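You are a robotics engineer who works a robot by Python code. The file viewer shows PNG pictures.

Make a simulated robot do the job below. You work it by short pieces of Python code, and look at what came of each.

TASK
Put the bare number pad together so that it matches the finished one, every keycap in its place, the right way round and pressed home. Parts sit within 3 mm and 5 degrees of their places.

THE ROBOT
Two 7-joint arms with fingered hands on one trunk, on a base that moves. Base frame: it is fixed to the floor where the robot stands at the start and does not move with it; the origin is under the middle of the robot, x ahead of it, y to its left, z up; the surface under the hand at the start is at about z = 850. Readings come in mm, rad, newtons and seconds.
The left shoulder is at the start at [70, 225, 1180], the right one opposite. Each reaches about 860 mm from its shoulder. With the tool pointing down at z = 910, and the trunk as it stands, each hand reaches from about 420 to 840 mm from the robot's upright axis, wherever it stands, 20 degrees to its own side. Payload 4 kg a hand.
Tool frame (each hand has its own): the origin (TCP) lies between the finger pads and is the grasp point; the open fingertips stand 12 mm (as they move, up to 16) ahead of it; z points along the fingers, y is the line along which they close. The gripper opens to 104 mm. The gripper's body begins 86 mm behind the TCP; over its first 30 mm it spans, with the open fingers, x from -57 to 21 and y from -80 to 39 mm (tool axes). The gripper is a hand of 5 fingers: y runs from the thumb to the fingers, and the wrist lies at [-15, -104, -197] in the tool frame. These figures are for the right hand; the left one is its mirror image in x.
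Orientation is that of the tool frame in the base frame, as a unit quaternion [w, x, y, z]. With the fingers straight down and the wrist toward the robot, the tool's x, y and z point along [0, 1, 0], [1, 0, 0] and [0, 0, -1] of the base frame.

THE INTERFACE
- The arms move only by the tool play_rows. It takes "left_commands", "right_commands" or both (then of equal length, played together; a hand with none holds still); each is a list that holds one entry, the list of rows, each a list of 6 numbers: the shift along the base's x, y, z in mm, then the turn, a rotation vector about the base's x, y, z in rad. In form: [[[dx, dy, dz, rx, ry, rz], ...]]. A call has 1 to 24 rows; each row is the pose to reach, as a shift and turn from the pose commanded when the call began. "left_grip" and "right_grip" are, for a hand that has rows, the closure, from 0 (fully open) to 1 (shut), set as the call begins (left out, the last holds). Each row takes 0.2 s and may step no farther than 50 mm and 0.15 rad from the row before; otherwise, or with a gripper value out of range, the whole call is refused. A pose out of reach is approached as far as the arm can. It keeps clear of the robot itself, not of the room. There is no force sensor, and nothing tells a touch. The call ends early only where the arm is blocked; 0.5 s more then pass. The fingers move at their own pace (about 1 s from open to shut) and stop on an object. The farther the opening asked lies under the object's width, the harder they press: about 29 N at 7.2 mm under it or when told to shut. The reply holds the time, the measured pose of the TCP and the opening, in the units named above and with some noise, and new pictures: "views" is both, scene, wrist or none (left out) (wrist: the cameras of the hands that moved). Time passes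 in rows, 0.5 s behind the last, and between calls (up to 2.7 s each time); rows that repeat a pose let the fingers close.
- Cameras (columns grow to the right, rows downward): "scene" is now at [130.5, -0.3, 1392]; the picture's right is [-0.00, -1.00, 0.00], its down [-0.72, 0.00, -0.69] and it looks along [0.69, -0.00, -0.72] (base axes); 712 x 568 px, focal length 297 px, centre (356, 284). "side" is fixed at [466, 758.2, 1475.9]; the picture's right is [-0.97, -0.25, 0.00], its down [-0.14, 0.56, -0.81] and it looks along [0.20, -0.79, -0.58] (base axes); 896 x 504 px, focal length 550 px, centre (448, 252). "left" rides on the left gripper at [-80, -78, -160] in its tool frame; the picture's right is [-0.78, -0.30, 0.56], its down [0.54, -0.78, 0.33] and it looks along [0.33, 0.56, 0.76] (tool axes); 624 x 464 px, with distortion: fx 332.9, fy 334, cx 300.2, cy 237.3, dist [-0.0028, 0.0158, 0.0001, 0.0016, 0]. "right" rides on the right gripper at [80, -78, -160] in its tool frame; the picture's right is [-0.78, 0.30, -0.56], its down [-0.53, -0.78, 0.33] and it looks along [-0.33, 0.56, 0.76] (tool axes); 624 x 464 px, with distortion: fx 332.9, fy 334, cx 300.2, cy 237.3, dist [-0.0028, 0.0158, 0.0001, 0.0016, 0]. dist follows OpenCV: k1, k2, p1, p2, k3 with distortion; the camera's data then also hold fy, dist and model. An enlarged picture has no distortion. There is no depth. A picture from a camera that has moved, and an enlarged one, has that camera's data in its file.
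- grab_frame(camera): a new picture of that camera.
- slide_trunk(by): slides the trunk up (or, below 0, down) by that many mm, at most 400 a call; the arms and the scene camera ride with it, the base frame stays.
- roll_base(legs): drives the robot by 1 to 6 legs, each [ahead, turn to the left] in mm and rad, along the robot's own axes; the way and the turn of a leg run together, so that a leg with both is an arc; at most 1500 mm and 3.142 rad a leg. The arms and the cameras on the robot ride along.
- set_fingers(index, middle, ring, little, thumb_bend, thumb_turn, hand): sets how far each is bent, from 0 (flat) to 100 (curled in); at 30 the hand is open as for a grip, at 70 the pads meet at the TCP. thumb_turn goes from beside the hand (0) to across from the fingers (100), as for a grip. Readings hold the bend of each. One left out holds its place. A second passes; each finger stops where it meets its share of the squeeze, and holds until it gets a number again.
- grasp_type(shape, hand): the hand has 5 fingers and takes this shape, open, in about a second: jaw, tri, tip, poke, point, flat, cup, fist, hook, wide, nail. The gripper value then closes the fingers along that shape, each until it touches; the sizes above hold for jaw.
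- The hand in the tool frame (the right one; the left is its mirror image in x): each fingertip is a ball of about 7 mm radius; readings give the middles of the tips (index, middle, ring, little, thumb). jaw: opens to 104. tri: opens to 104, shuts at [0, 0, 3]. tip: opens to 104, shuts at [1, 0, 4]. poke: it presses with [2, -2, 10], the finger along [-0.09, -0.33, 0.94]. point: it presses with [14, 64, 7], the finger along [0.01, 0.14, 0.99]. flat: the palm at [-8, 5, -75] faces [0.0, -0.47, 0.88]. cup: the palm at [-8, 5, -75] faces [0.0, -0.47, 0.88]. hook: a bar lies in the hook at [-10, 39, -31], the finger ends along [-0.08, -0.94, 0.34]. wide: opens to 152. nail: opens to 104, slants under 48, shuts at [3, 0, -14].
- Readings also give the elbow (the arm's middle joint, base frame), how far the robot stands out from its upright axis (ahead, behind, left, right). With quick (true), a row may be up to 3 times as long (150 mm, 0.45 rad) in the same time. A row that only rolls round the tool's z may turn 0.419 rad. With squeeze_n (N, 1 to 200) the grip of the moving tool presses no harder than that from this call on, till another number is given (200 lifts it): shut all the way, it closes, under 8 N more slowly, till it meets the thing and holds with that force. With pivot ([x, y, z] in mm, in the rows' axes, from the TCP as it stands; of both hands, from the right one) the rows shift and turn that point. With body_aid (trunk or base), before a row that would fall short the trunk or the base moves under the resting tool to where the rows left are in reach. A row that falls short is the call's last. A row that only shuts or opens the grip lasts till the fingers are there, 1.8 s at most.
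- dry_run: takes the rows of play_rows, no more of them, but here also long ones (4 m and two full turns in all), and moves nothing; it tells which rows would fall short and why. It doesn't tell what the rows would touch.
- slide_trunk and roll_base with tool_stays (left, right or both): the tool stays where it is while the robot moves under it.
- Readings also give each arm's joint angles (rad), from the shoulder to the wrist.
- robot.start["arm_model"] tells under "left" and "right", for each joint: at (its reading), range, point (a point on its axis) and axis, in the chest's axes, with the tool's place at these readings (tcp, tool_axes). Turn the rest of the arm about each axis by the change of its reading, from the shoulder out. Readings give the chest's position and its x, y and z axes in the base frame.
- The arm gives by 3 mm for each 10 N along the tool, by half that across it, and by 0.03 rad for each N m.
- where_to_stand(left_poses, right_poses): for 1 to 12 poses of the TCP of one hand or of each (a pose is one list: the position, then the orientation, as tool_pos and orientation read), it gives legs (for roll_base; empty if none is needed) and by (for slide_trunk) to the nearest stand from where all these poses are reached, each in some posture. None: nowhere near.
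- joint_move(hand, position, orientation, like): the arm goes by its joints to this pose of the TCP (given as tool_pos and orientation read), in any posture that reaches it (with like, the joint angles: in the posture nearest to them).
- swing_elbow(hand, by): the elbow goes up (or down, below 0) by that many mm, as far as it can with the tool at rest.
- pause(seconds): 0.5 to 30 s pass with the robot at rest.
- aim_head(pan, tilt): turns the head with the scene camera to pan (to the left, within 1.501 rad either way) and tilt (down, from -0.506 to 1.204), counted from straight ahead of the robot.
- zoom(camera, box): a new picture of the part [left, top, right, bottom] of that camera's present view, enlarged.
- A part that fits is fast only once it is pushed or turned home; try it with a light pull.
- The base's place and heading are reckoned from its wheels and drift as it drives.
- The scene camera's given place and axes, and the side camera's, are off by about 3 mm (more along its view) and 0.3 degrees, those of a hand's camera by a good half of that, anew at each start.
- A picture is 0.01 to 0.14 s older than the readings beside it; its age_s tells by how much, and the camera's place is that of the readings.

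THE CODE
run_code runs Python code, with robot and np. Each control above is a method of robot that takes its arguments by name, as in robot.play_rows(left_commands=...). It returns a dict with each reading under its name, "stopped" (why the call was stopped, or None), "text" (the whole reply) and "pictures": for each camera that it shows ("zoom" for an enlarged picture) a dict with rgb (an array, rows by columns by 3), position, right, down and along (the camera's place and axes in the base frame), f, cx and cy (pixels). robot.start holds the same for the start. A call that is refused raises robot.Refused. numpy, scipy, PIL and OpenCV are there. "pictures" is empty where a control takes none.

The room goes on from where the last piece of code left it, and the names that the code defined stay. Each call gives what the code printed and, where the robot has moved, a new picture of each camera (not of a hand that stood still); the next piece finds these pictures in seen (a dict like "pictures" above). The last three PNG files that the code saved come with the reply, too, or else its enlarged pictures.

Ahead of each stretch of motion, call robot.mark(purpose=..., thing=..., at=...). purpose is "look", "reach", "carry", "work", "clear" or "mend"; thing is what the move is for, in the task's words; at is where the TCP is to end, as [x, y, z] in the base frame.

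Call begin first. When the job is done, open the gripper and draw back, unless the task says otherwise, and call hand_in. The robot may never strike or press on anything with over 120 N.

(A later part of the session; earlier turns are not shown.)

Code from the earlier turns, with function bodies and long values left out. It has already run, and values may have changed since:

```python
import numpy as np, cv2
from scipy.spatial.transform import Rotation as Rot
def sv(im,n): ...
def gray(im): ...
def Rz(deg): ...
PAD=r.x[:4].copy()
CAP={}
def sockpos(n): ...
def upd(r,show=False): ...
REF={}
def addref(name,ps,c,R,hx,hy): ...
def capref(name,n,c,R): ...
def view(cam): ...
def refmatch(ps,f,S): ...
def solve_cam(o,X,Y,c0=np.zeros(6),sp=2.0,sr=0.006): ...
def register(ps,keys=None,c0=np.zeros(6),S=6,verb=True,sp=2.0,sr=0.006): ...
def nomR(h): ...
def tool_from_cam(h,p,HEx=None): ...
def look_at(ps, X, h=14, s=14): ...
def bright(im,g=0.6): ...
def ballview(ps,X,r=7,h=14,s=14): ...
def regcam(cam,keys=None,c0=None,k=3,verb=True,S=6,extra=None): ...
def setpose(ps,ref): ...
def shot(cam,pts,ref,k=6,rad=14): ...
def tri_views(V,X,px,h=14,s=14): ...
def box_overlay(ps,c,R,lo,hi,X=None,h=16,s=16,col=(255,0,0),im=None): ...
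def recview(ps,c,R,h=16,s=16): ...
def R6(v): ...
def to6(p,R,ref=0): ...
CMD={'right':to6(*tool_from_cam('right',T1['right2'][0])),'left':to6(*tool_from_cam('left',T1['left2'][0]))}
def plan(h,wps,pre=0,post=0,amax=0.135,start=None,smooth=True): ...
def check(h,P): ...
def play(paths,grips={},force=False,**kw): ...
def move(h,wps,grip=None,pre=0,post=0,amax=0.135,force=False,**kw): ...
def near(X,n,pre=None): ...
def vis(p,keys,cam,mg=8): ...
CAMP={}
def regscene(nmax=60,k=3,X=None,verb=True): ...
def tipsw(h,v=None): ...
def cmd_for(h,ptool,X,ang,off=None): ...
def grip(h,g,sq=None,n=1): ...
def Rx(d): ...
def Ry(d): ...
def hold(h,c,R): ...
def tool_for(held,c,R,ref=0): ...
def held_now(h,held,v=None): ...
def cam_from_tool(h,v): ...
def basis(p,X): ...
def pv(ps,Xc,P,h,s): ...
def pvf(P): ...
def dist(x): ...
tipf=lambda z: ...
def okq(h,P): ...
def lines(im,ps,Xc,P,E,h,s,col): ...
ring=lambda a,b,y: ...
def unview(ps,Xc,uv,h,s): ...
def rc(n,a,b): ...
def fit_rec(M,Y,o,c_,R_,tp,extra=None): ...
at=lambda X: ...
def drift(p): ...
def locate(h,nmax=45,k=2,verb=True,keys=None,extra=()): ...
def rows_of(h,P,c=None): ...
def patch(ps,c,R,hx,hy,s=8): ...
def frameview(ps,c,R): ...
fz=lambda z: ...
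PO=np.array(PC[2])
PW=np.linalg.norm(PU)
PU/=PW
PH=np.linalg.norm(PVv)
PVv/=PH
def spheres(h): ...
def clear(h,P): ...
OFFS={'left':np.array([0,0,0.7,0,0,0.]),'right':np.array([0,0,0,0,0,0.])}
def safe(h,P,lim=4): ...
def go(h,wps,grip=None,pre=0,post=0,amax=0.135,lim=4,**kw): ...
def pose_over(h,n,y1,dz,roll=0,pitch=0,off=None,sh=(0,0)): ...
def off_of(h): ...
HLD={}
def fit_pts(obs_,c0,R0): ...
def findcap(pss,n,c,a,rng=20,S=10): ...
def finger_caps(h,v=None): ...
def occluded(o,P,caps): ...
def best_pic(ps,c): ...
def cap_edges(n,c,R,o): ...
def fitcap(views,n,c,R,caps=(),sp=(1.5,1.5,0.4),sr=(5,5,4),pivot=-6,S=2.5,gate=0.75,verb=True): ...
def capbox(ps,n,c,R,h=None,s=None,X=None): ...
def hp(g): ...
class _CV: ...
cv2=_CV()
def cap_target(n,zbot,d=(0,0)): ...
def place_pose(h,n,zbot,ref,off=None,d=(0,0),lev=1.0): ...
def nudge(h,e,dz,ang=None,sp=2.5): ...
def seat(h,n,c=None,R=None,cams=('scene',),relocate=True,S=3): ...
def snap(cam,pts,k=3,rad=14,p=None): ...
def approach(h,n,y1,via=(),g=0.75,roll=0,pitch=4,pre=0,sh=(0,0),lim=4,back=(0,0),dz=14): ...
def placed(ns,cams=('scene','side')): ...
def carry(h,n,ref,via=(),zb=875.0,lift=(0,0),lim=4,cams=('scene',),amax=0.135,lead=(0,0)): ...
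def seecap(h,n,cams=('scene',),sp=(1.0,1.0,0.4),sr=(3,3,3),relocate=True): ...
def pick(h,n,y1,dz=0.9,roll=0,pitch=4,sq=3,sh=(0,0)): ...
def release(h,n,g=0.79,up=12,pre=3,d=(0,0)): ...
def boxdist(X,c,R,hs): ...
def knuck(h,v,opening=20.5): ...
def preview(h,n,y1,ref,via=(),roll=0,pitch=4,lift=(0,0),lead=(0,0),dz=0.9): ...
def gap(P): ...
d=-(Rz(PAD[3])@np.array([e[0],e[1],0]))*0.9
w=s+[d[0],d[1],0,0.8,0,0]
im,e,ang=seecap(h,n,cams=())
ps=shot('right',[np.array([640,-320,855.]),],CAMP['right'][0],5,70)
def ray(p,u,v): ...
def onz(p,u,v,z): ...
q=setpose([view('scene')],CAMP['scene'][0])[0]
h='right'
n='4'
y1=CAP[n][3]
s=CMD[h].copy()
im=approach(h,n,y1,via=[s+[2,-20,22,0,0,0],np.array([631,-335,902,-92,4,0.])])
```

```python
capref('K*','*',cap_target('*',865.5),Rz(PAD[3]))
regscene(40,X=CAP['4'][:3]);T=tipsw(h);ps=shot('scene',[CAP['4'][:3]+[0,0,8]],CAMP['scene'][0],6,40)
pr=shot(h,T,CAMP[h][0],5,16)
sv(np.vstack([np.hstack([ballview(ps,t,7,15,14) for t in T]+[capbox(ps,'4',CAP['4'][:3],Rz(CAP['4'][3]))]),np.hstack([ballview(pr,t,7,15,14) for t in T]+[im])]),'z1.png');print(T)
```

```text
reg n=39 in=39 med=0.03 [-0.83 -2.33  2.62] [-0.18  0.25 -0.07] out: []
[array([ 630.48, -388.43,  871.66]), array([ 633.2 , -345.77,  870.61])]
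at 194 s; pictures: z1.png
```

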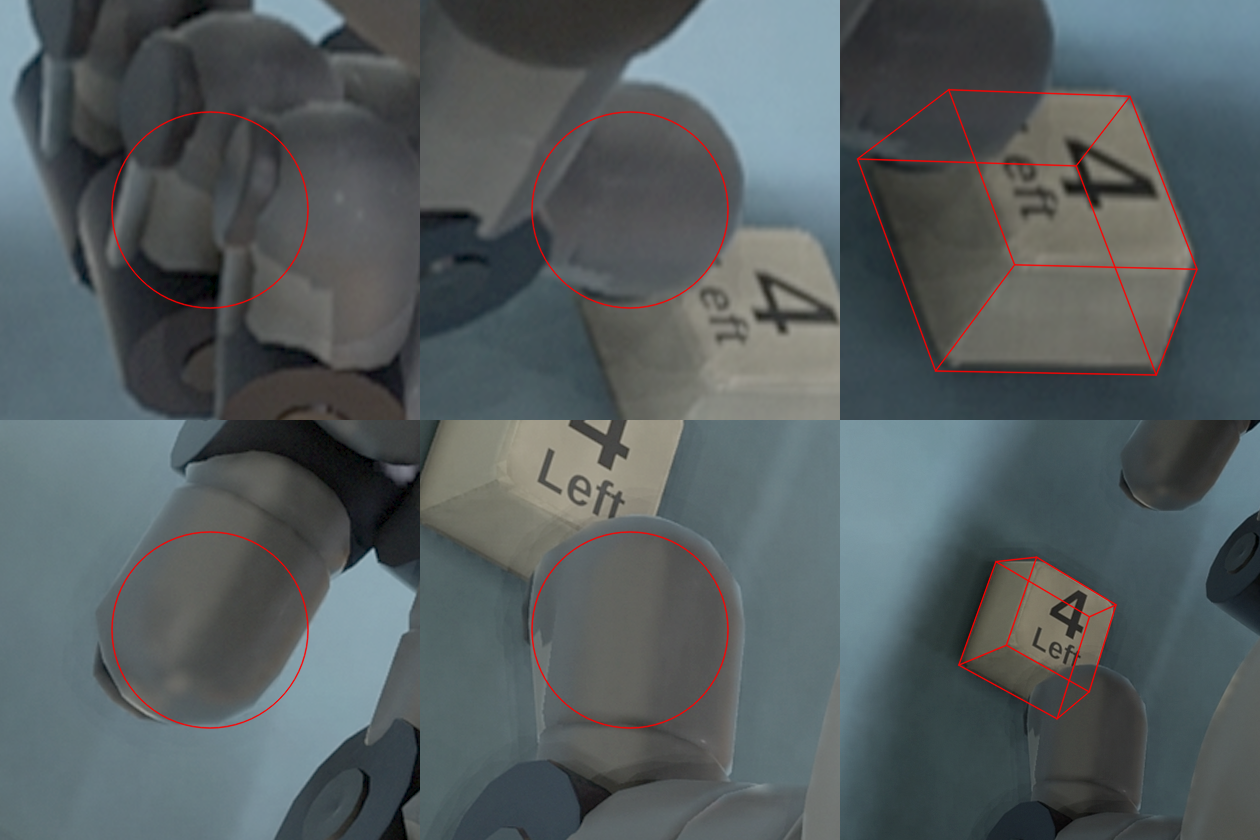

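```python
def temprefs(h,z=855.,nmax=12,dmax=330):
    for k in [k for k in REF if k[0]=='Z']: REF.pop(k)
    p=setpose([view(h)],CAMP[h][0])[0];g=gray(p['rgb'].astype(np.uint8));m=np.zeros(g.shape,np.uint8);m[22:-22,22:-22]=255
    if h=='right': m[160:,235:]=0
    else: m[160:,:365]=0
    pts=cv2.goodFeaturesToTrack(g,60,0.01,22,mask=m)
    if pts is None: return 0
    o=np.array(p['position']);Xs=[]
    for u,v in pts[:,0]:
        d=ray(p,u,v)
        if d[2]>-0.3: continue
        X=onz(p,u,v,z);t=np.linalg.norm(X-o);nP=np.cross(PU,PVv);tp=((PO-o)@nP)/(d@nP);q=o+d*tp-PO
        if 0<tp<t and -6<q@PU<PW+6 and -3<q@PVv<PH+6: X=o+d*tp;t=tp
        if t<dmax and X[0]>505-0.0 and X[0]<965: Xs.append(X)
    Xs=Xs[:nmax];ps=shot(h,Xs,p,2,12) if Xs else []
    for i,X in enumerate(Xs):
        _,Rv=look_at(ps,X,7,8);REF['Z%d'%i]=dict(c=X,R=Rv,hx=7,hy=7,t=cv2.GaussianBlur(gray(patch(ps,X,Rv,7,7)),(0,0),1.0))
    return len(Xs)
def droptemp():
    for k in [k for k in REF if k[0]=='Z']: REF.pop(k)
print(temprefs(h),[REF[k]['c'].round() for k in REF if k[0]=='Z'])
a0=pick(h,n,y1,dz=0.6);sv(a0,'z1.png');droptemp()
```

```text
10 [array([ 718., -294.,  868.]), array([ 709., -299.,  855.]), array([ 671., -295.,  855.]), array([ 665., -302.,  855.]), array([ 705., -307.,  855.]), array([ 656., -291.,  855.]), array([ 673., -311.,  855.]), array([ 640., -295.,  855.]), array([ 678., -290.,  855.]), array([ 646., -309.,  855.])]
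right n 3 cmd [ 630.1  -365.19  847.2   -91.75    4.18    0.44] read-cmd [-0.7   0.19  0.5   0.14 -0.28 -0.27] w 25.7 tips [1.1, 21.4, -13.0] [2.6, -21.3, -14.8] chest z 1074.8
right n 1 cmd [ 630.1  -365.19  847.2   -91.75    4.18    0.44] read-cmd [-0.8   0.49  1.    0.14 -0.28 -0.27] w 9.8 tips [3.5, 12.3, -13.4] [3.2, -15.8, -15.0] chest z 1074.8
right true [ 630.53 -365.33  845.79  -91.47    3.6     0.24] true-cmd [ 0.42 -0.13 -1.41  0.28 -0.57 -0.2 ]
fit 4 d [-1.27  0.6  -0.05 -0.27  0.07  0.87] views [('right', 0.89, 42, 40)]
balls [array([13.92, -0.58,  1.47]), array([-14.23,  -0.56,   1.27])]
held [  3.91  -1.69 -12.82]
at 196 s; pictures: scene, right, side, z1.png
```

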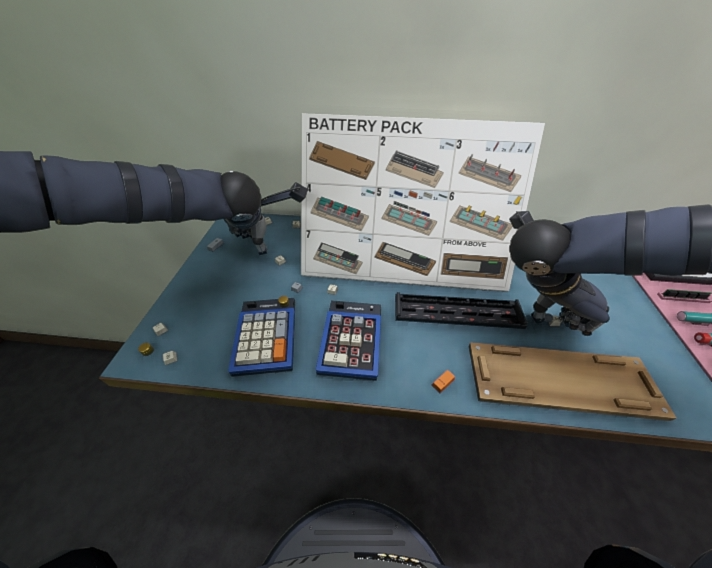

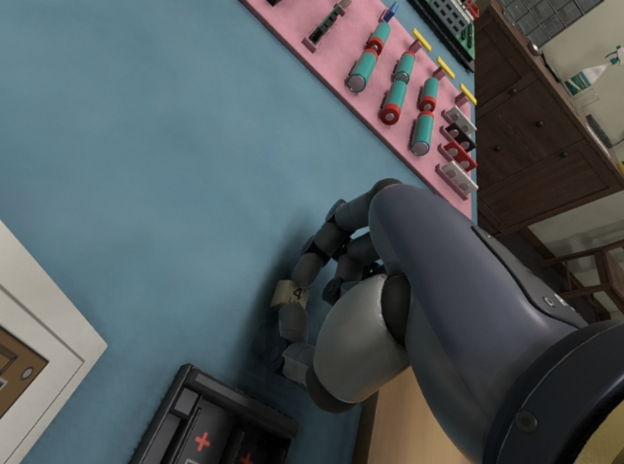

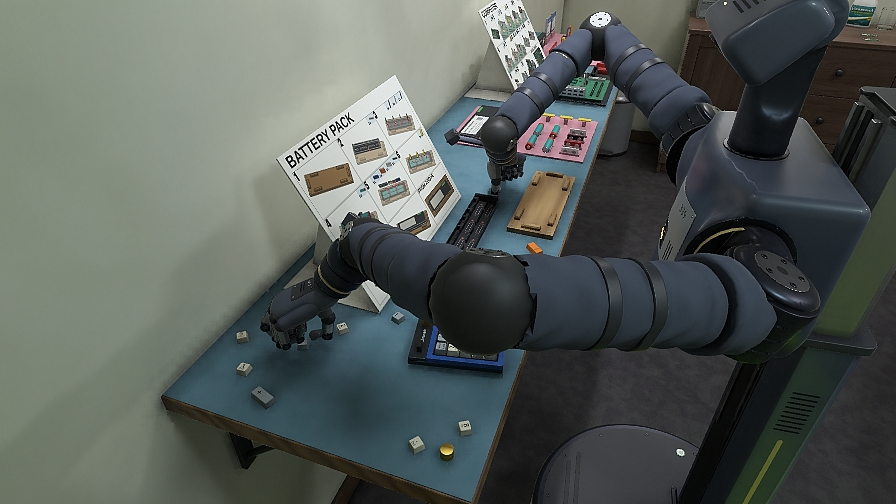

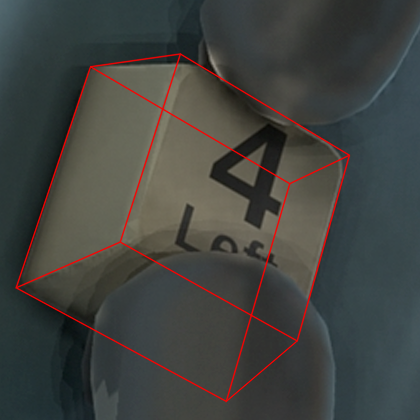

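```python
OFFS['right']=np.array([1.5,-0.3,0,0,0,-0.2])
im,e,ang=carry(h,n,-6,via=[np.array([625,-330,903,-84,4,0.])],lift=(0,0),lead=(0,-14),cams=('scene',));sv(im,'z1.png')
```

```text
right n 17 cmd [585.36  30.48 873.28  -6.76   3.67   0.71] read-cmd [-1.76  1.02  2.52  0.   -0.07  0.07] w 9.9 tips [3.5, 12.3, -13.4] [3.2, -15.8, -15.0] chest z 1075.5
right true [585.56  29.53 874.36  -6.78   3.63   0.65] true-cmd [ 0.2  -0.95  1.08 -0.02 -0.04 -0.06]
shift in hand [ 0.11  0.18 -0.08]
fit 4 d [ 0.   -0.01 -0.02 -0.16  0.1   0.01] views [('right', 0.92, 42, 36)]
stem tip vs socket [-1.13 -0.79  4.71] angles [-0.84  0.2   0.18]
at 200 s; pictures: scene, right, side, z1.png
```

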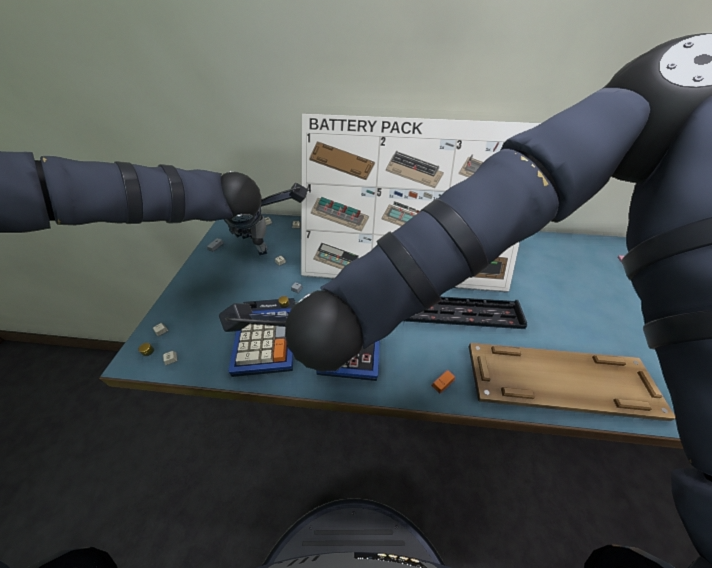

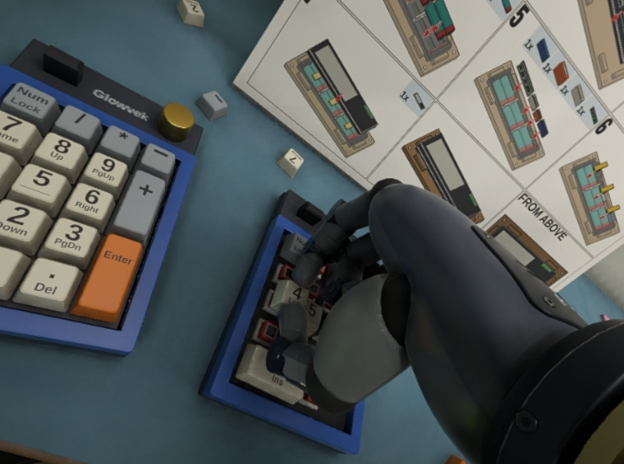

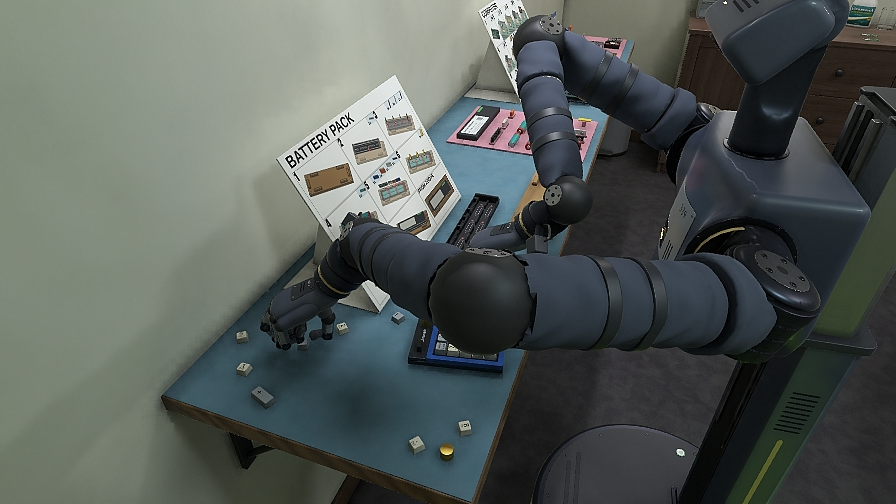

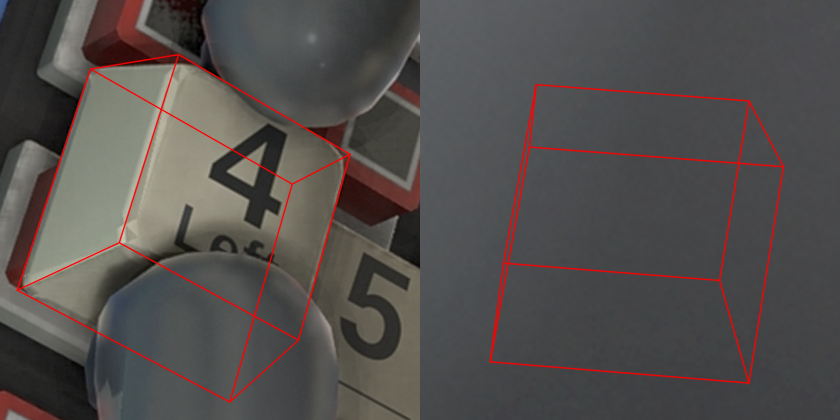

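```python
nudge(h,e*[0.8,0.8,1],-(e[2]+2))
im,e,ang=seecap(h,n,cams=());sv(im,'z1.png')
```

```text
right n 4 cmd [586.33  31.01 866.57  -6.76   3.67   0.71] read-cmd [-0.53 -0.61  4.73  0.16  0.17  0.16] w 10.3 tips [3.5, 12.3, -13.4] [3.2, -15.8, -15.0] chest z 1076.7
right true [587.79  29.41 869.07  -6.83   3.78   0.76] true-cmd [ 1.46 -1.6   2.5  -0.07  0.11  0.04]
shift in hand [ 0.23 -0.66  0.02]
fit 4 d [ 0.01  0.   -0.    0.15 -0.06  0.12] views [('right', 0.91, 41, 38)]
stem tip vs socket [ 1.35 -0.77 -0.55] angles [ 2.26 -0.03  0.6 ]
at 201 s; pictures: scene, right, side, z1.png
```

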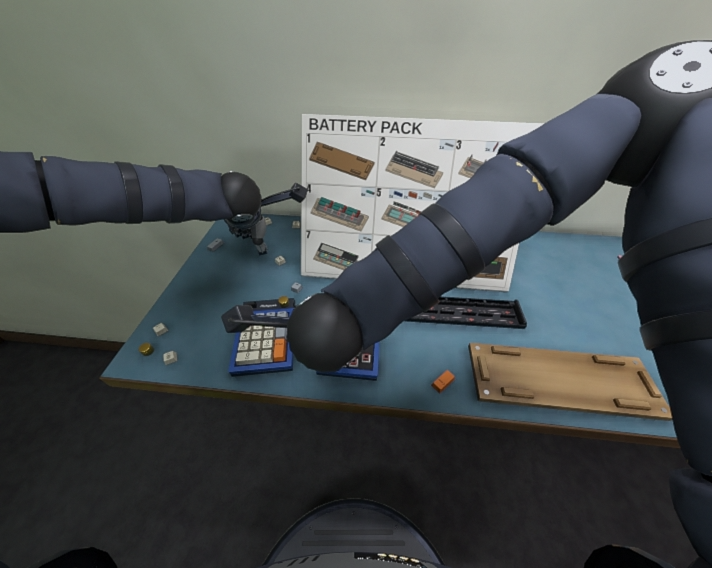

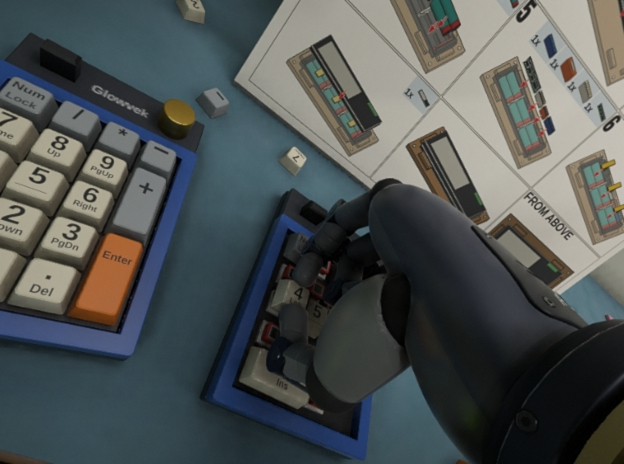

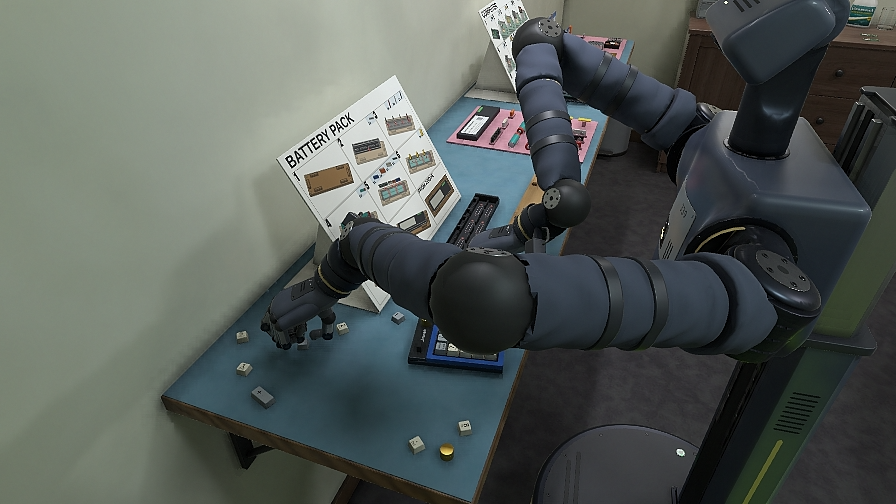

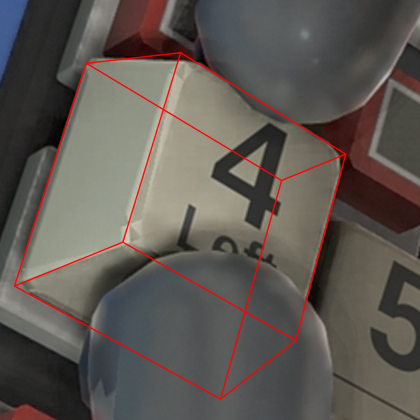

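```python
s=CMD[h].copy();d=Rz(PAD[3])@np.array([-0.9,0.9,0]);w=s+[d[0],d[1],0,0,0,0]
move(h,[(w+[0,0,0,0,0,0],2),(w+[0,0,-1.0,0,0,0],2.5)])
im,e,ang=seecap(h,n,cams=());sv(im,'z1.png')
```

```text
right n 2 cmd [585.53  32.   865.57  -6.76   3.67   0.71] read-cmd [-0.33 -1.3   3.03 -0.    0.17  0.17] w 10.7 tips [3.5, 12.3, -13.4] [2.4, -14.2, -14.6] chest z 1076.6
right true [587.34  30.41 867.97  -6.88   3.84   0.77] true-cmd [ 1.81 -1.59  2.4  -0.12  0.16  0.06]
shift in hand [ 0.61 -0.92  0.09]
fit 4 d [ 0.06  0.01 -0.   -0.14 -0.34 -0.22] views [('right', 0.93, 38, 30)]
stem tip vs socket [ 1.55 -0.83 -1.6 ] angles [ 1.69 -0.63 -0.5 ]
at 202 s; pictures: scene, side, z1.png
```

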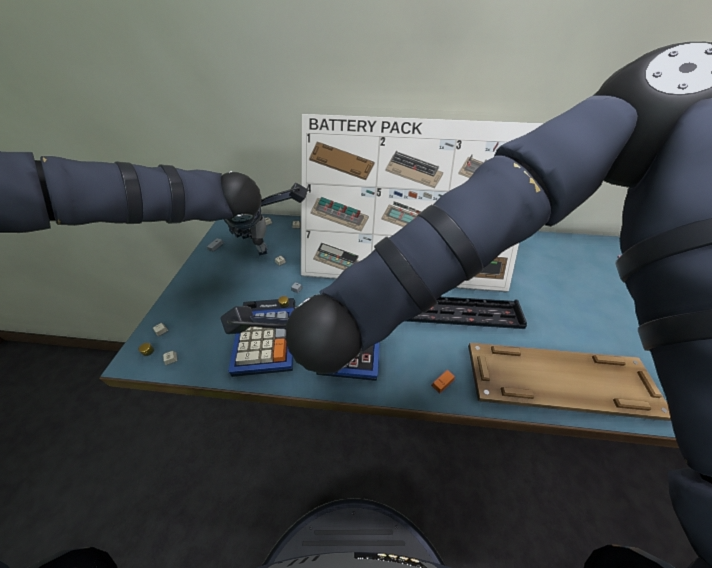

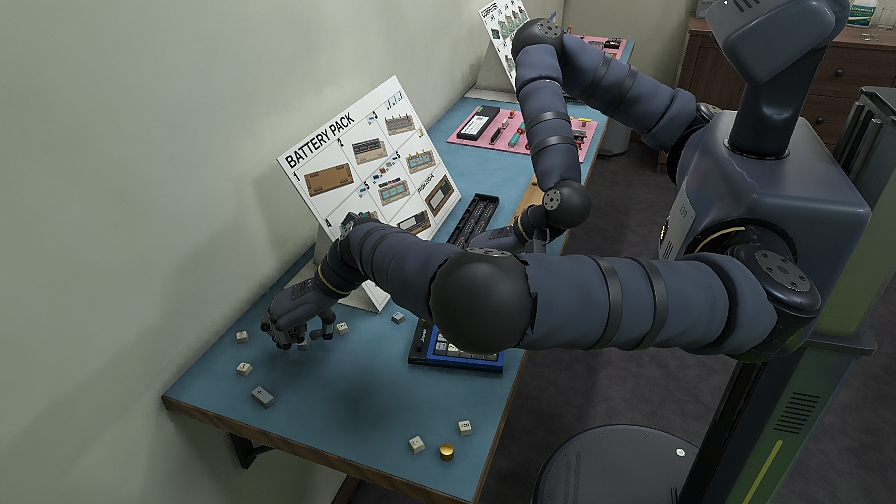

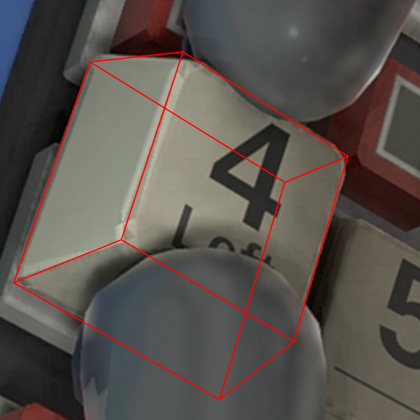

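```python
robot.mark(purpose='mend',thing='keycap 4',at=[585,31,866])
s=CMD[h].copy();d=Rz(PAD[3])@np.array([-0.6,0.0,0]);w=s+[d[0],d[1],3.6,0,0,0]
move(h,[(w,3.7)])
HLD[h]=(HLD[h][0]+np.array([76,-77,-147])/147*1.6,HLD[h][1]);print(HLD[h][0])
im,e,ang=seecap(h,n,cams=());print(HLD[h][0]);T=tipsw(h);pr=shot(h,T,CAMP[h][0],5,16);sv(np.hstack([im]+[ballview(pr,t,7,15,14) for t in T]),'z1.png')
```

```text
right n 1 cmd [584.94  32.07 869.17  -6.76   3.67   0.71] read-cmd [-0.24 -0.27  0.53  0.    0.02 -0.01] w 10.1 tips [3.5, 12.3, -13.4] [3.4, -15.6, -15.4] chest z 1076.5
[  3.37  -1.51 -14.35]
right true [586.58  31.6  868.67  -6.8    3.69   0.67] true-cmd [ 1.64 -0.47 -0.5  -0.04  0.01 -0.04]
shift in hand [-0.38  0.4  -0.18]
fit 4 d [ 0.04 -0.03 -0.03 -0.3  -0.38  0.01] views [('right', 0.91, 43, 39)]
stem tip vs socket [-0.42  0.88  0.44] angles [-1.62 -1.62 -1.79]
[  3.78  -1.9  -14.16]
at 202 s; pictures: scene, side, z1.png
```

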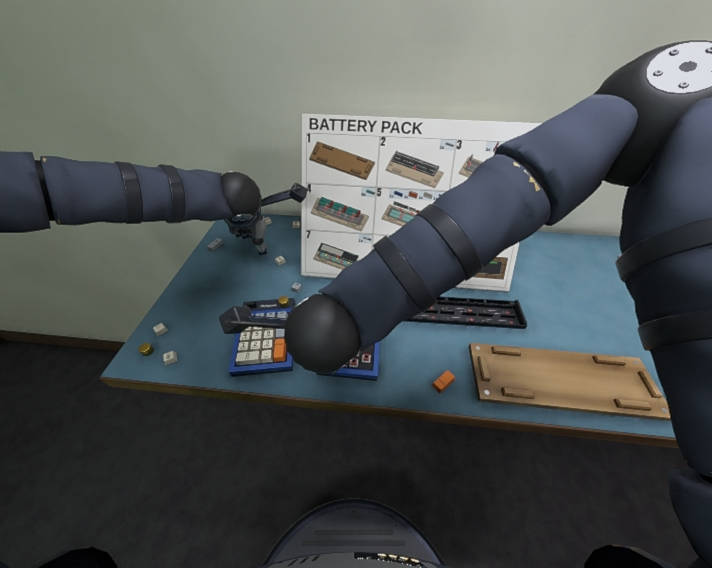

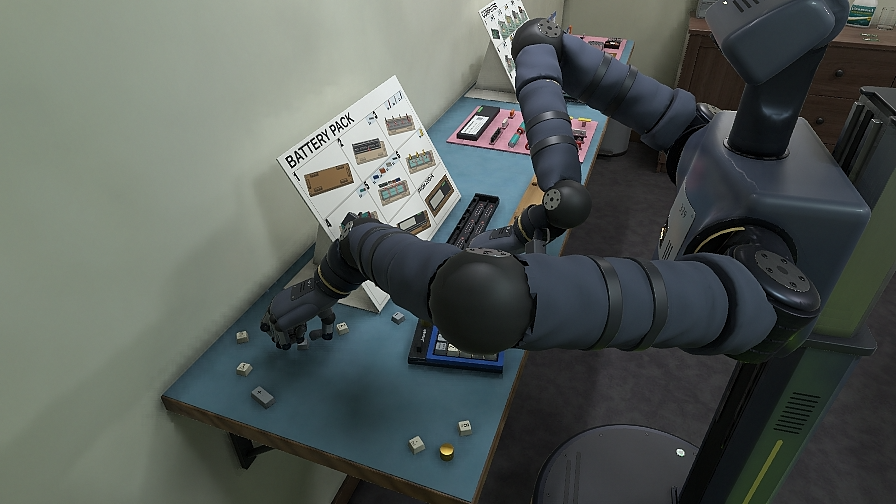

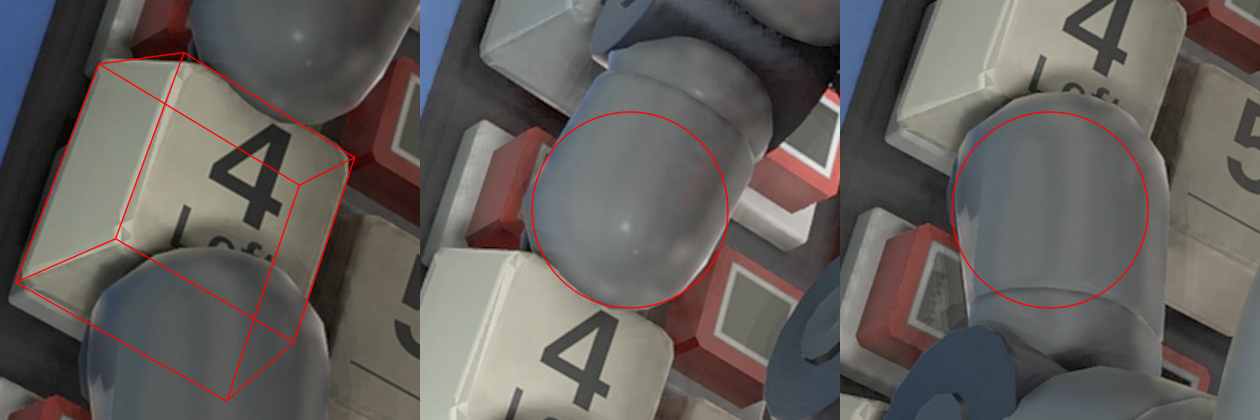

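```python
robot.mark(purpose='carry',thing='keycap 4',at=[585,32,864])
HLD[h]=(HLD[h][0]-np.array([76,-77,-147])/147*0.6,HLD[h][1])
s=CMD[h].copy();move(h,[(s+[0,0,-5,0,0,0],2)])
im,e,ang=seecap(h,n,cams=());print(HLD[h][0]);sv(im,'z1.png')
```

```text
right n 3 cmd [584.94  32.07 864.17  -6.76   3.67   0.71] read-cmd [-1.04  1.63  3.23  0.    0.09  0.08] w 10.6 tips [3.5, 12.3, -13.4] [3.4, -15.6, -15.4] chest z 1076.7
right true [586.38  31.71 866.65  -6.82   3.76   0.74] true-cmd [ 1.45 -0.36  2.48 -0.06  0.08  0.03]
shift in hand [-0.16 -0.28  0.06]
fit 4 d [-0.01  0.02  0.01  0.27  0.07  0.05] views [('right', 0.92, 40, 31)]
stem tip vs socket [-0.44  0.65 -2.08] angles [-0.12 -1.68 -1.18]
[  3.18  -1.74 -13.65]
at 203 s; pictures: scene, side, z1.png
```

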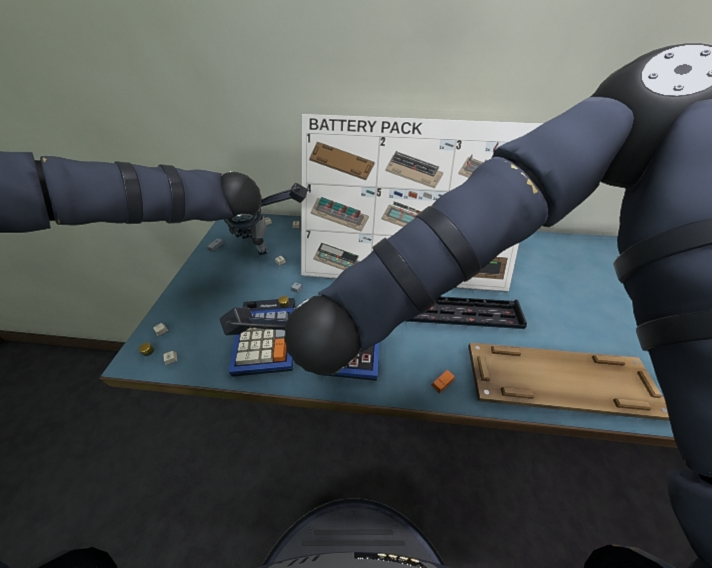

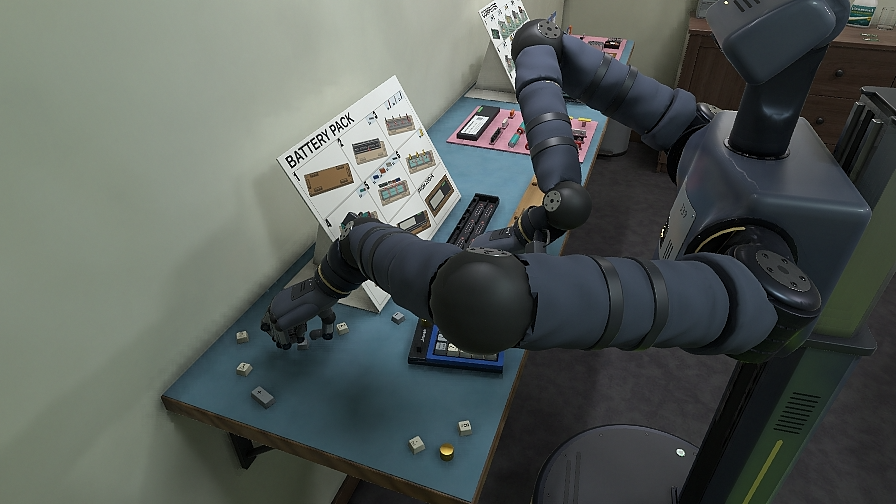

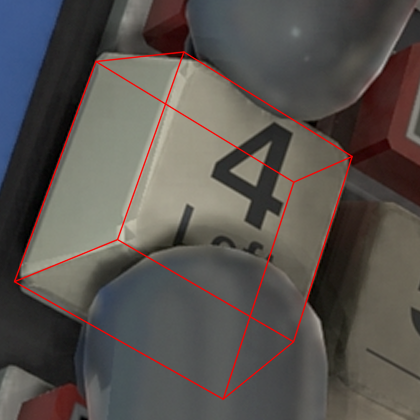

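```python
h='right';REF.pop('S4',None);s=CMD[h].copy();park=np.array([590,-385,960,-45,3,0.])
robot.mark(purpose='clear',thing='keycap 4',at=park[:3].tolist())
go(h,[(s+[0,0,14,0,0,0],7),(s+[0,-22,42,-3,0,0],30),(park,48)],grip=0.79,pre=3)
sv(placed('405',('scene',)),'z1.png')
h='left';n='/';y1=CAP[n][3];locate(h,verb=True,extra=[CAP[n][:3]])
```

```text
right n 16 cmd [ 590. -385.  960.  -45.    3.    0.] read-cmd [-1.6  -2.3  -2.1   0.18 -0.11 -0.21] w 22.3 tips [2.0, 18.3, -13.7] [1.6, -18.8, -14.9] chest z 1076.4
no view of 4
fit 0 d [ 0.17 -0.07  0.12 -0.57 -0.15 -0.83] views [('scene', 0.91, 88, 87)]
  seat 0 [0.14 0.03] z 876.72 ang [-0.57 -0.15 -0.83]
fit 5 d [ 0.07 -0.22  0.   -0.52 -0.    0.09] views [('scene', 0.92, 50, 49)]
  seat 5 [ 0.07 -0.13] z 876.6 ang [-0.52 -0.    0.09]
reg n=4 in=4 med=0.02 [-3.18 -0.58  0.5 ] [ 0.04  0.   -0.19] out: []
left true [842.55 214.2  858.03  22.21   4.03   0.13] true-cmd [-0.34  0.77 -0.7   0.13  0.03  0.03]
at 208 s; pictures: scene, right, side, z1.png
```

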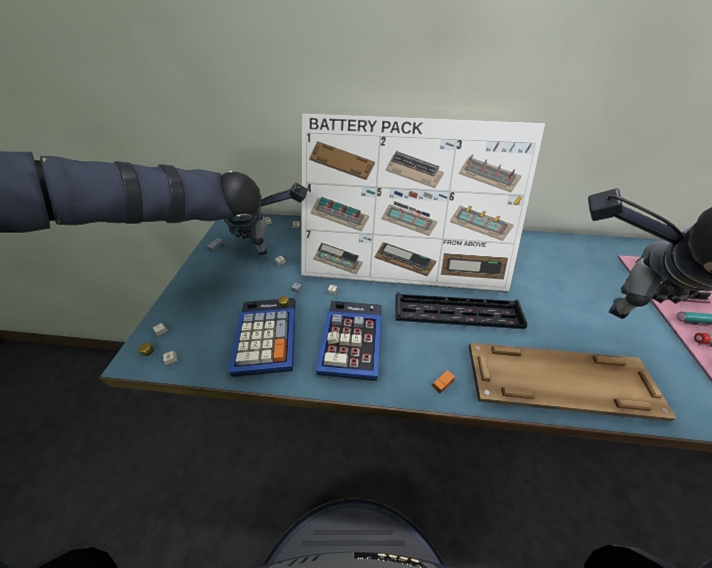

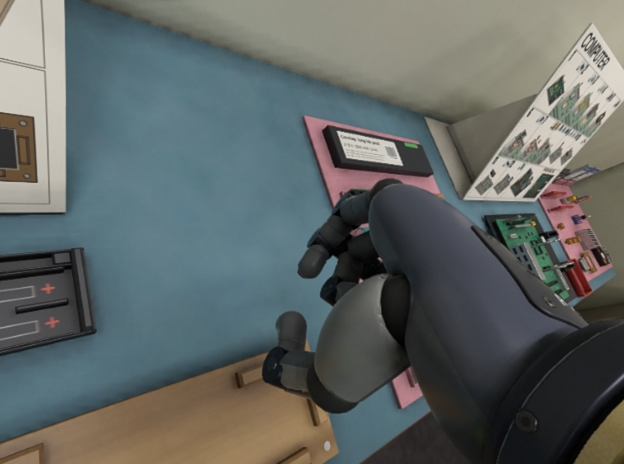

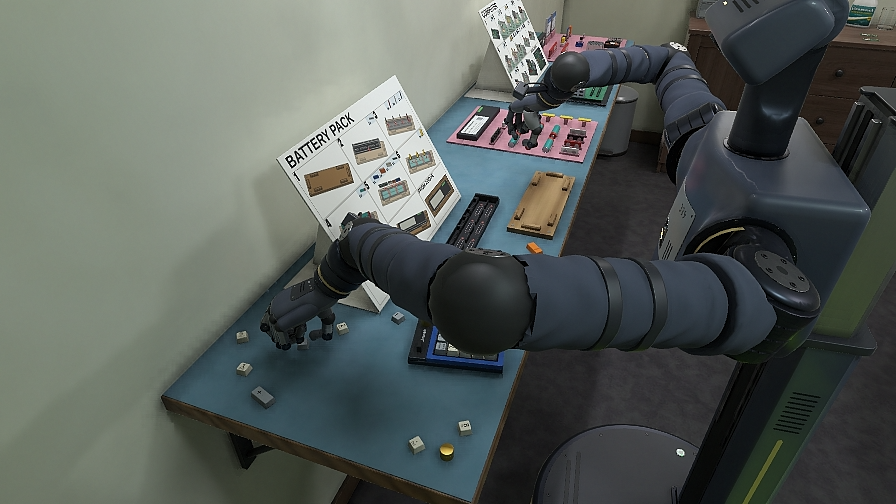

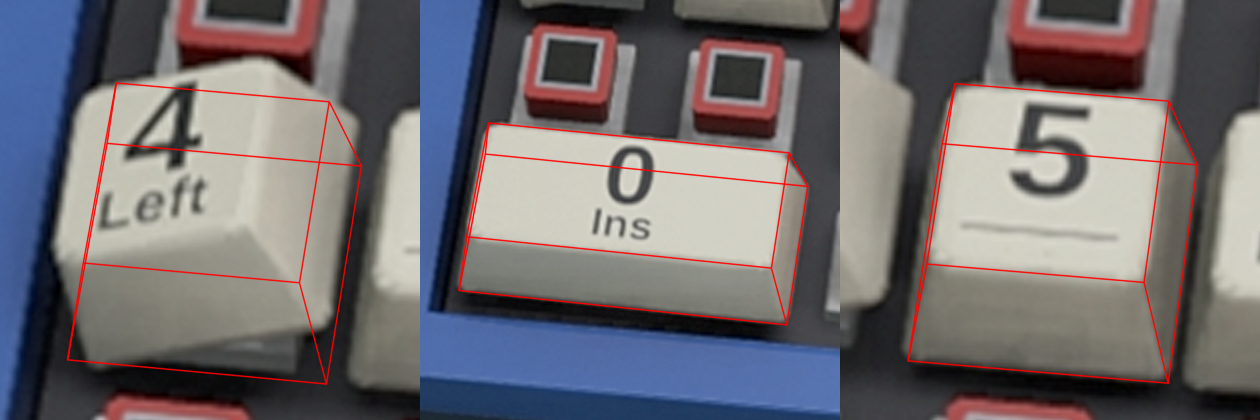

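```python
n='4';c0=cap_target(n,866.5);ps=shot('scene',[c0],CAMP['scene'][0],6,20)
best=[]
for rx in (-15,-25,-35):
  for rz in (0,8):
    R=Rz(PAD[3])@Rot.from_euler('xz',[rx,rz],degrees=True).as_matrix();c=sockpos(n)+[0,0,-3.5]+R@[0,0,11]
    out=fitcap({'scene':ps},n,c,R,(),(2,2,1.5),(10,10,8),pivot=-10,S=5,gate=0.6)
    if out is not None:
        c,R=out;Rp=Rz(PAD[3]);print(rx,rz,'top',Rp.T@(c-sockpos(n)),'stem',Rp.T@(c+R@[0,0,-11]-sockpos(n)),np.degrees(Rot.from_matrix(Rp.T@R).as_rotvec()));best.append((c,R))
sv(np.hstack([capbox(ps,n,*b) for b in best[:4]]),'z1.png')
sv(bright(look_at(ps,c0,20,22)[0]),'z2.png')
```

```text
fit 4 d [ 0.04 -0.79 -0.05 -5.8   2.54  2.43] views [('scene', 0.66, 68, 61)]
-15 0 top [0.46 3.04 6.96] stem [-0.   -0.87 -3.31] [-20.8    2.85   2.09]
no view of 4
fit 4 d [ 0.09 -0.94 -0.34  3.52  2.67  2.65] views [('scene', 0.8, 69, 62)]
-25 0 top [0.57 3.09 6.79] stem [ 0.05 -0.94 -3.43] [-21.47   3.19   2.02]
no view of 4
no view of 4
no view of 4
at 208 s; pictures: z1.png, z2.png
```

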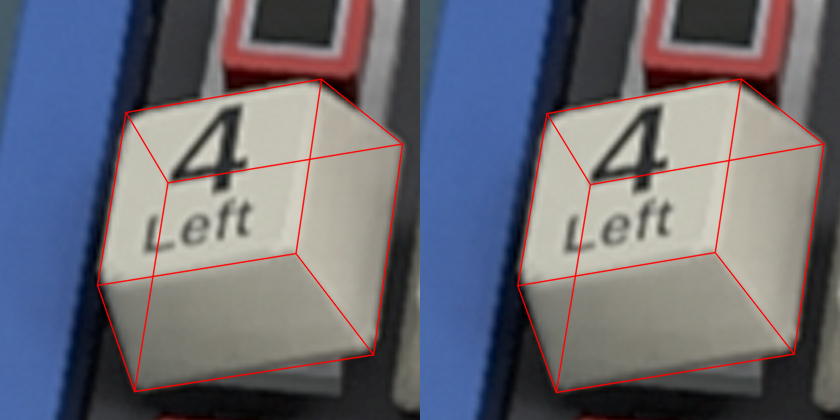

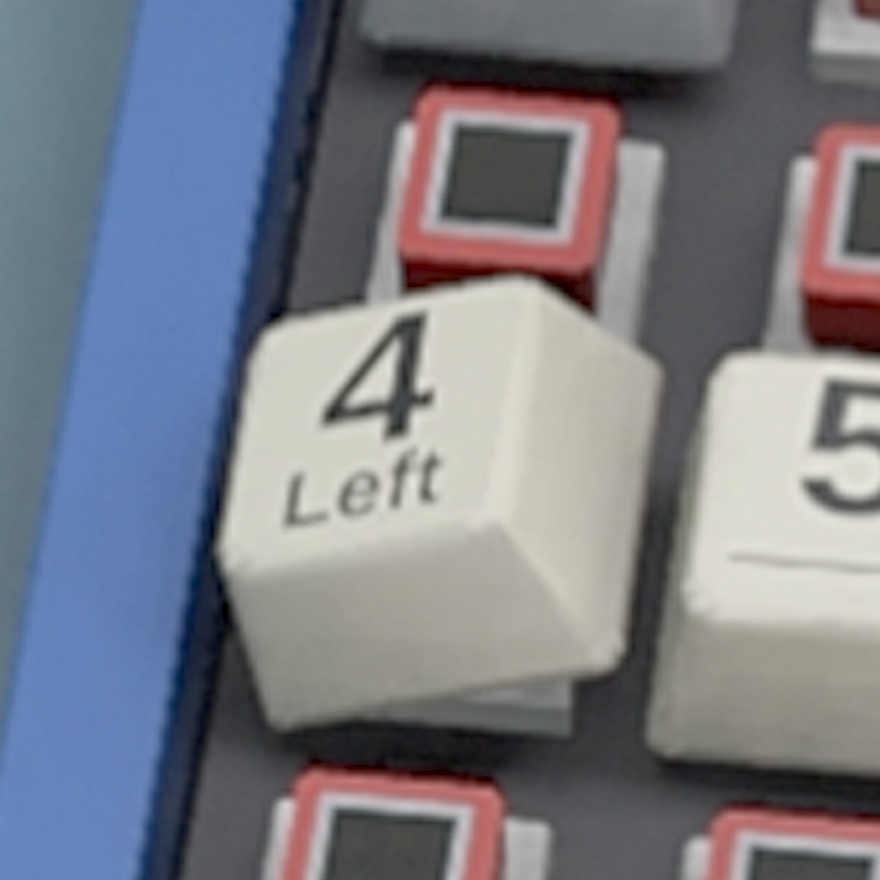

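```python
TILT4=best[1]
h='left';n='/';y1=CAP[n][3];robot.mark(purpose='reach',thing='keycap /',at=[843,213,846])
a0=pick(h,n,y1);sv(a0,'z1.png')
```

```text
left n 3 cmd [843.53 213.05 846.63  21.95   3.97  -0.03] read-cmd [-2.03  2.25  1.67  0.57  0.1   0.13] w 25.6 tips [-2.1, 20.0, -14.3] [-2.0, -20.9, -15.1] chest z 1076.4
left n 1 cmd [843.53 213.05 846.63  21.95   3.97  -0.03] read-cmd [-3.33  2.65  2.17  0.57  0.19  0.2 ] w 10.4 tips [-4.0, 11.9, -13.6] [-3.1, -15.2, -15.6] chest z 1076.1
left true [841.73 213.23 847.43  22.2    4.09   0.16] true-cmd [-1.8   0.18  0.8   0.25  0.12  0.19]
fit / d [-1.08 -0.23 -0.03  0.23  0.09 -0.67] views [('left', 0.94, 41, 40)]
balls [array([13.09, -0.6 ,  2.81]), array([-14.1 ,  -0.08,   2.82])]
held [ -3.21  -1.35 -11.76]
at 210 s; pictures: scene, left, side, z1.png
```

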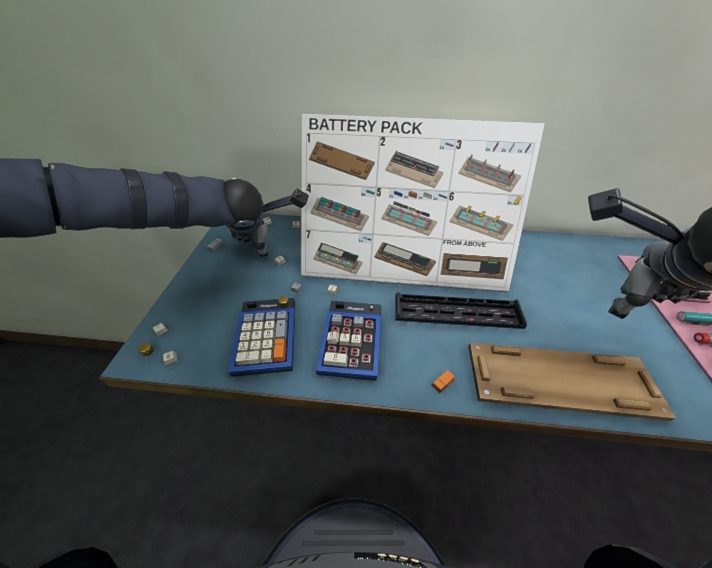

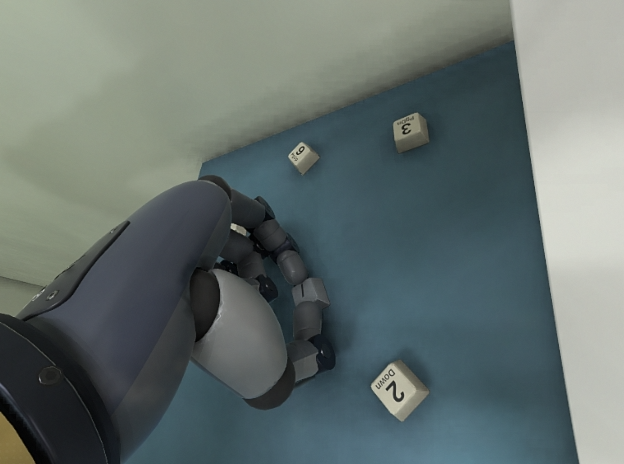

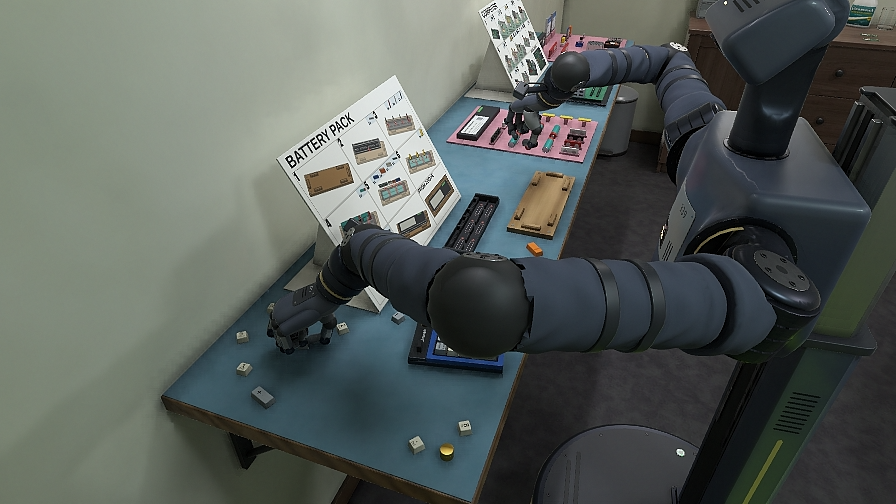

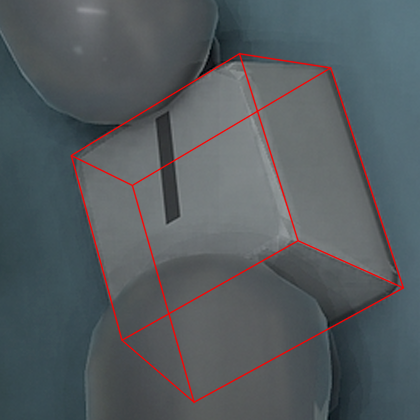

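```python
OFFS['left']=np.array([0.6,0.5,0.5,0,0,-0.1])
im,e,ang=carry(h,n,-6,via=[np.array([760,200,912,12,4,0]),np.array([680,130,912,3,4,0])],lift=(-6,4),lead=(6,12),cams=());sv(im,'z1.png');print(HLD[h][0])
```

```text
left n 14 cmd [622.48  13.8  873.87  -5.28   4.18   0.03] read-cmd [-3.78  0.9   2.13  0.41 -0.12 -0.18] w 10.0 tips [-4.0, 11.9, -13.6] [-3.1, -15.2, -15.6] chest z 1077.9
left true [620.8   14.49 875.1   -5.24   4.11  -0.15] true-cmd [-1.68  0.68  1.23  0.03 -0.07 -0.18]
shift in hand [-0.42 -0.19 -0.06]
fit / d [ 0.02  0.01 -0.03  0.    0.11  0.12] views [('left', 0.84, 42, 28)]
stem tip vs socket [-2.71 -0.24  4.37] angles [-0.06  0.23  0.24]
[ -3.38  -1.75 -11.7 ]
at 213 s; pictures: scene, left, side, z1.png
```

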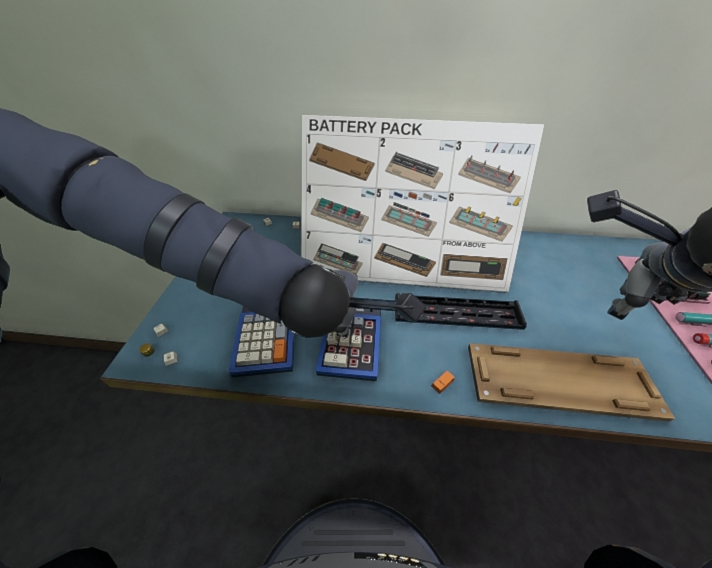

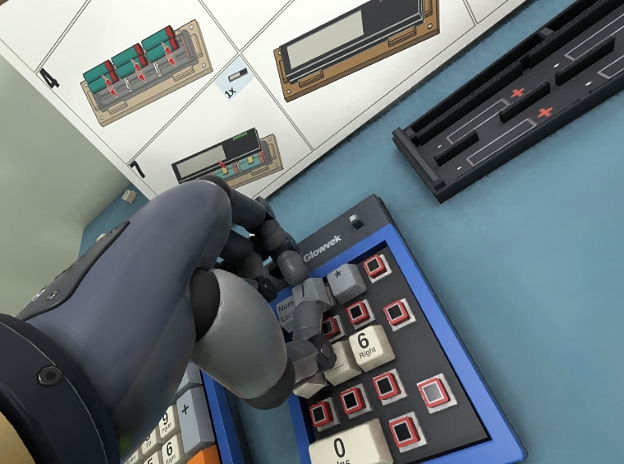

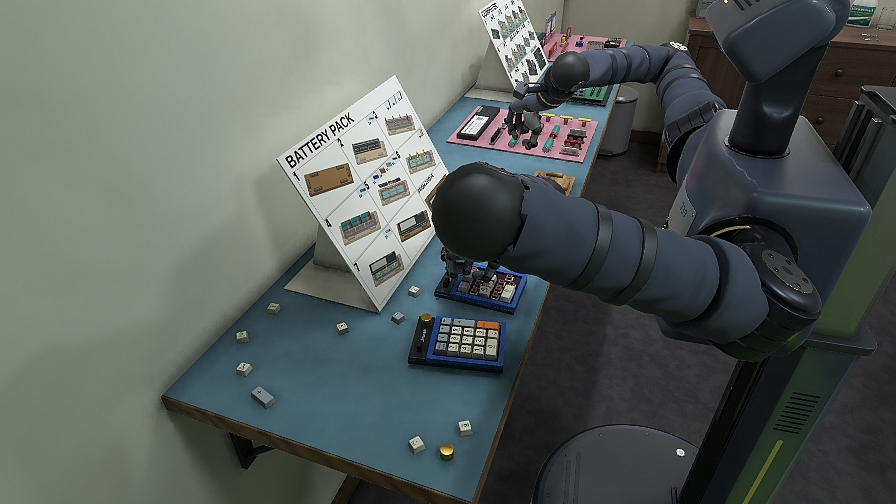

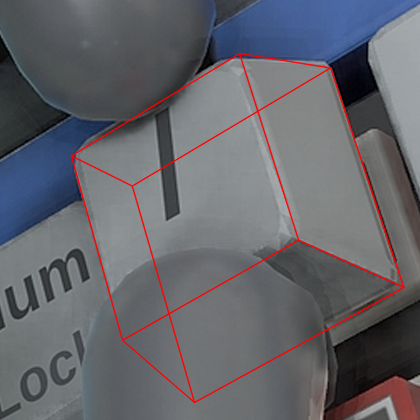

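```python
def step(h,dxy,dz,sp=2.5,dyaw=0):
    d=Rz(PAD[3])@np.array([dxy[0],dxy[1],0]);w=CMD[h]+[d[0],d[1],dz,dyaw,0,0];return move(h,[(w,sp)])
step(h,(1.8,0.2),-2.3,1.6)
im,e,ang=seecap(h,n,cams=('side',),sr=(4,4,6));sv(im,'z1.png');print(HLD[h][0])
```

```text
left n 2 cmd [624.29  13.81 871.57  -5.28   4.18   0.03] read-cmd [-2.29  2.29  1.83  0.41 -0.12 -0.18] w 10.0 tips [-4.0, 11.9, -13.6] [-3.1, -15.2, -15.6] chest z 1077.8
left true [623.81  14.66 872.43  -5.26   4.09  -0.1 ] true-cmd [-0.48  0.85  0.86  0.02 -0.09 -0.13]
shift in hand [ 0.23 -0.01 -0.  ]
fit / d [ 0.    0.01 -0.03  0.05  0.21  0.22] views [('left', 0.84, 42, 35)]
stem tip vs socket [0.42 0.29 1.67] angles [0.18 0.76 0.53]
[ -3.39  -1.5  -11.65]
at 214 s; pictures: scene, left, side, z1.png
```

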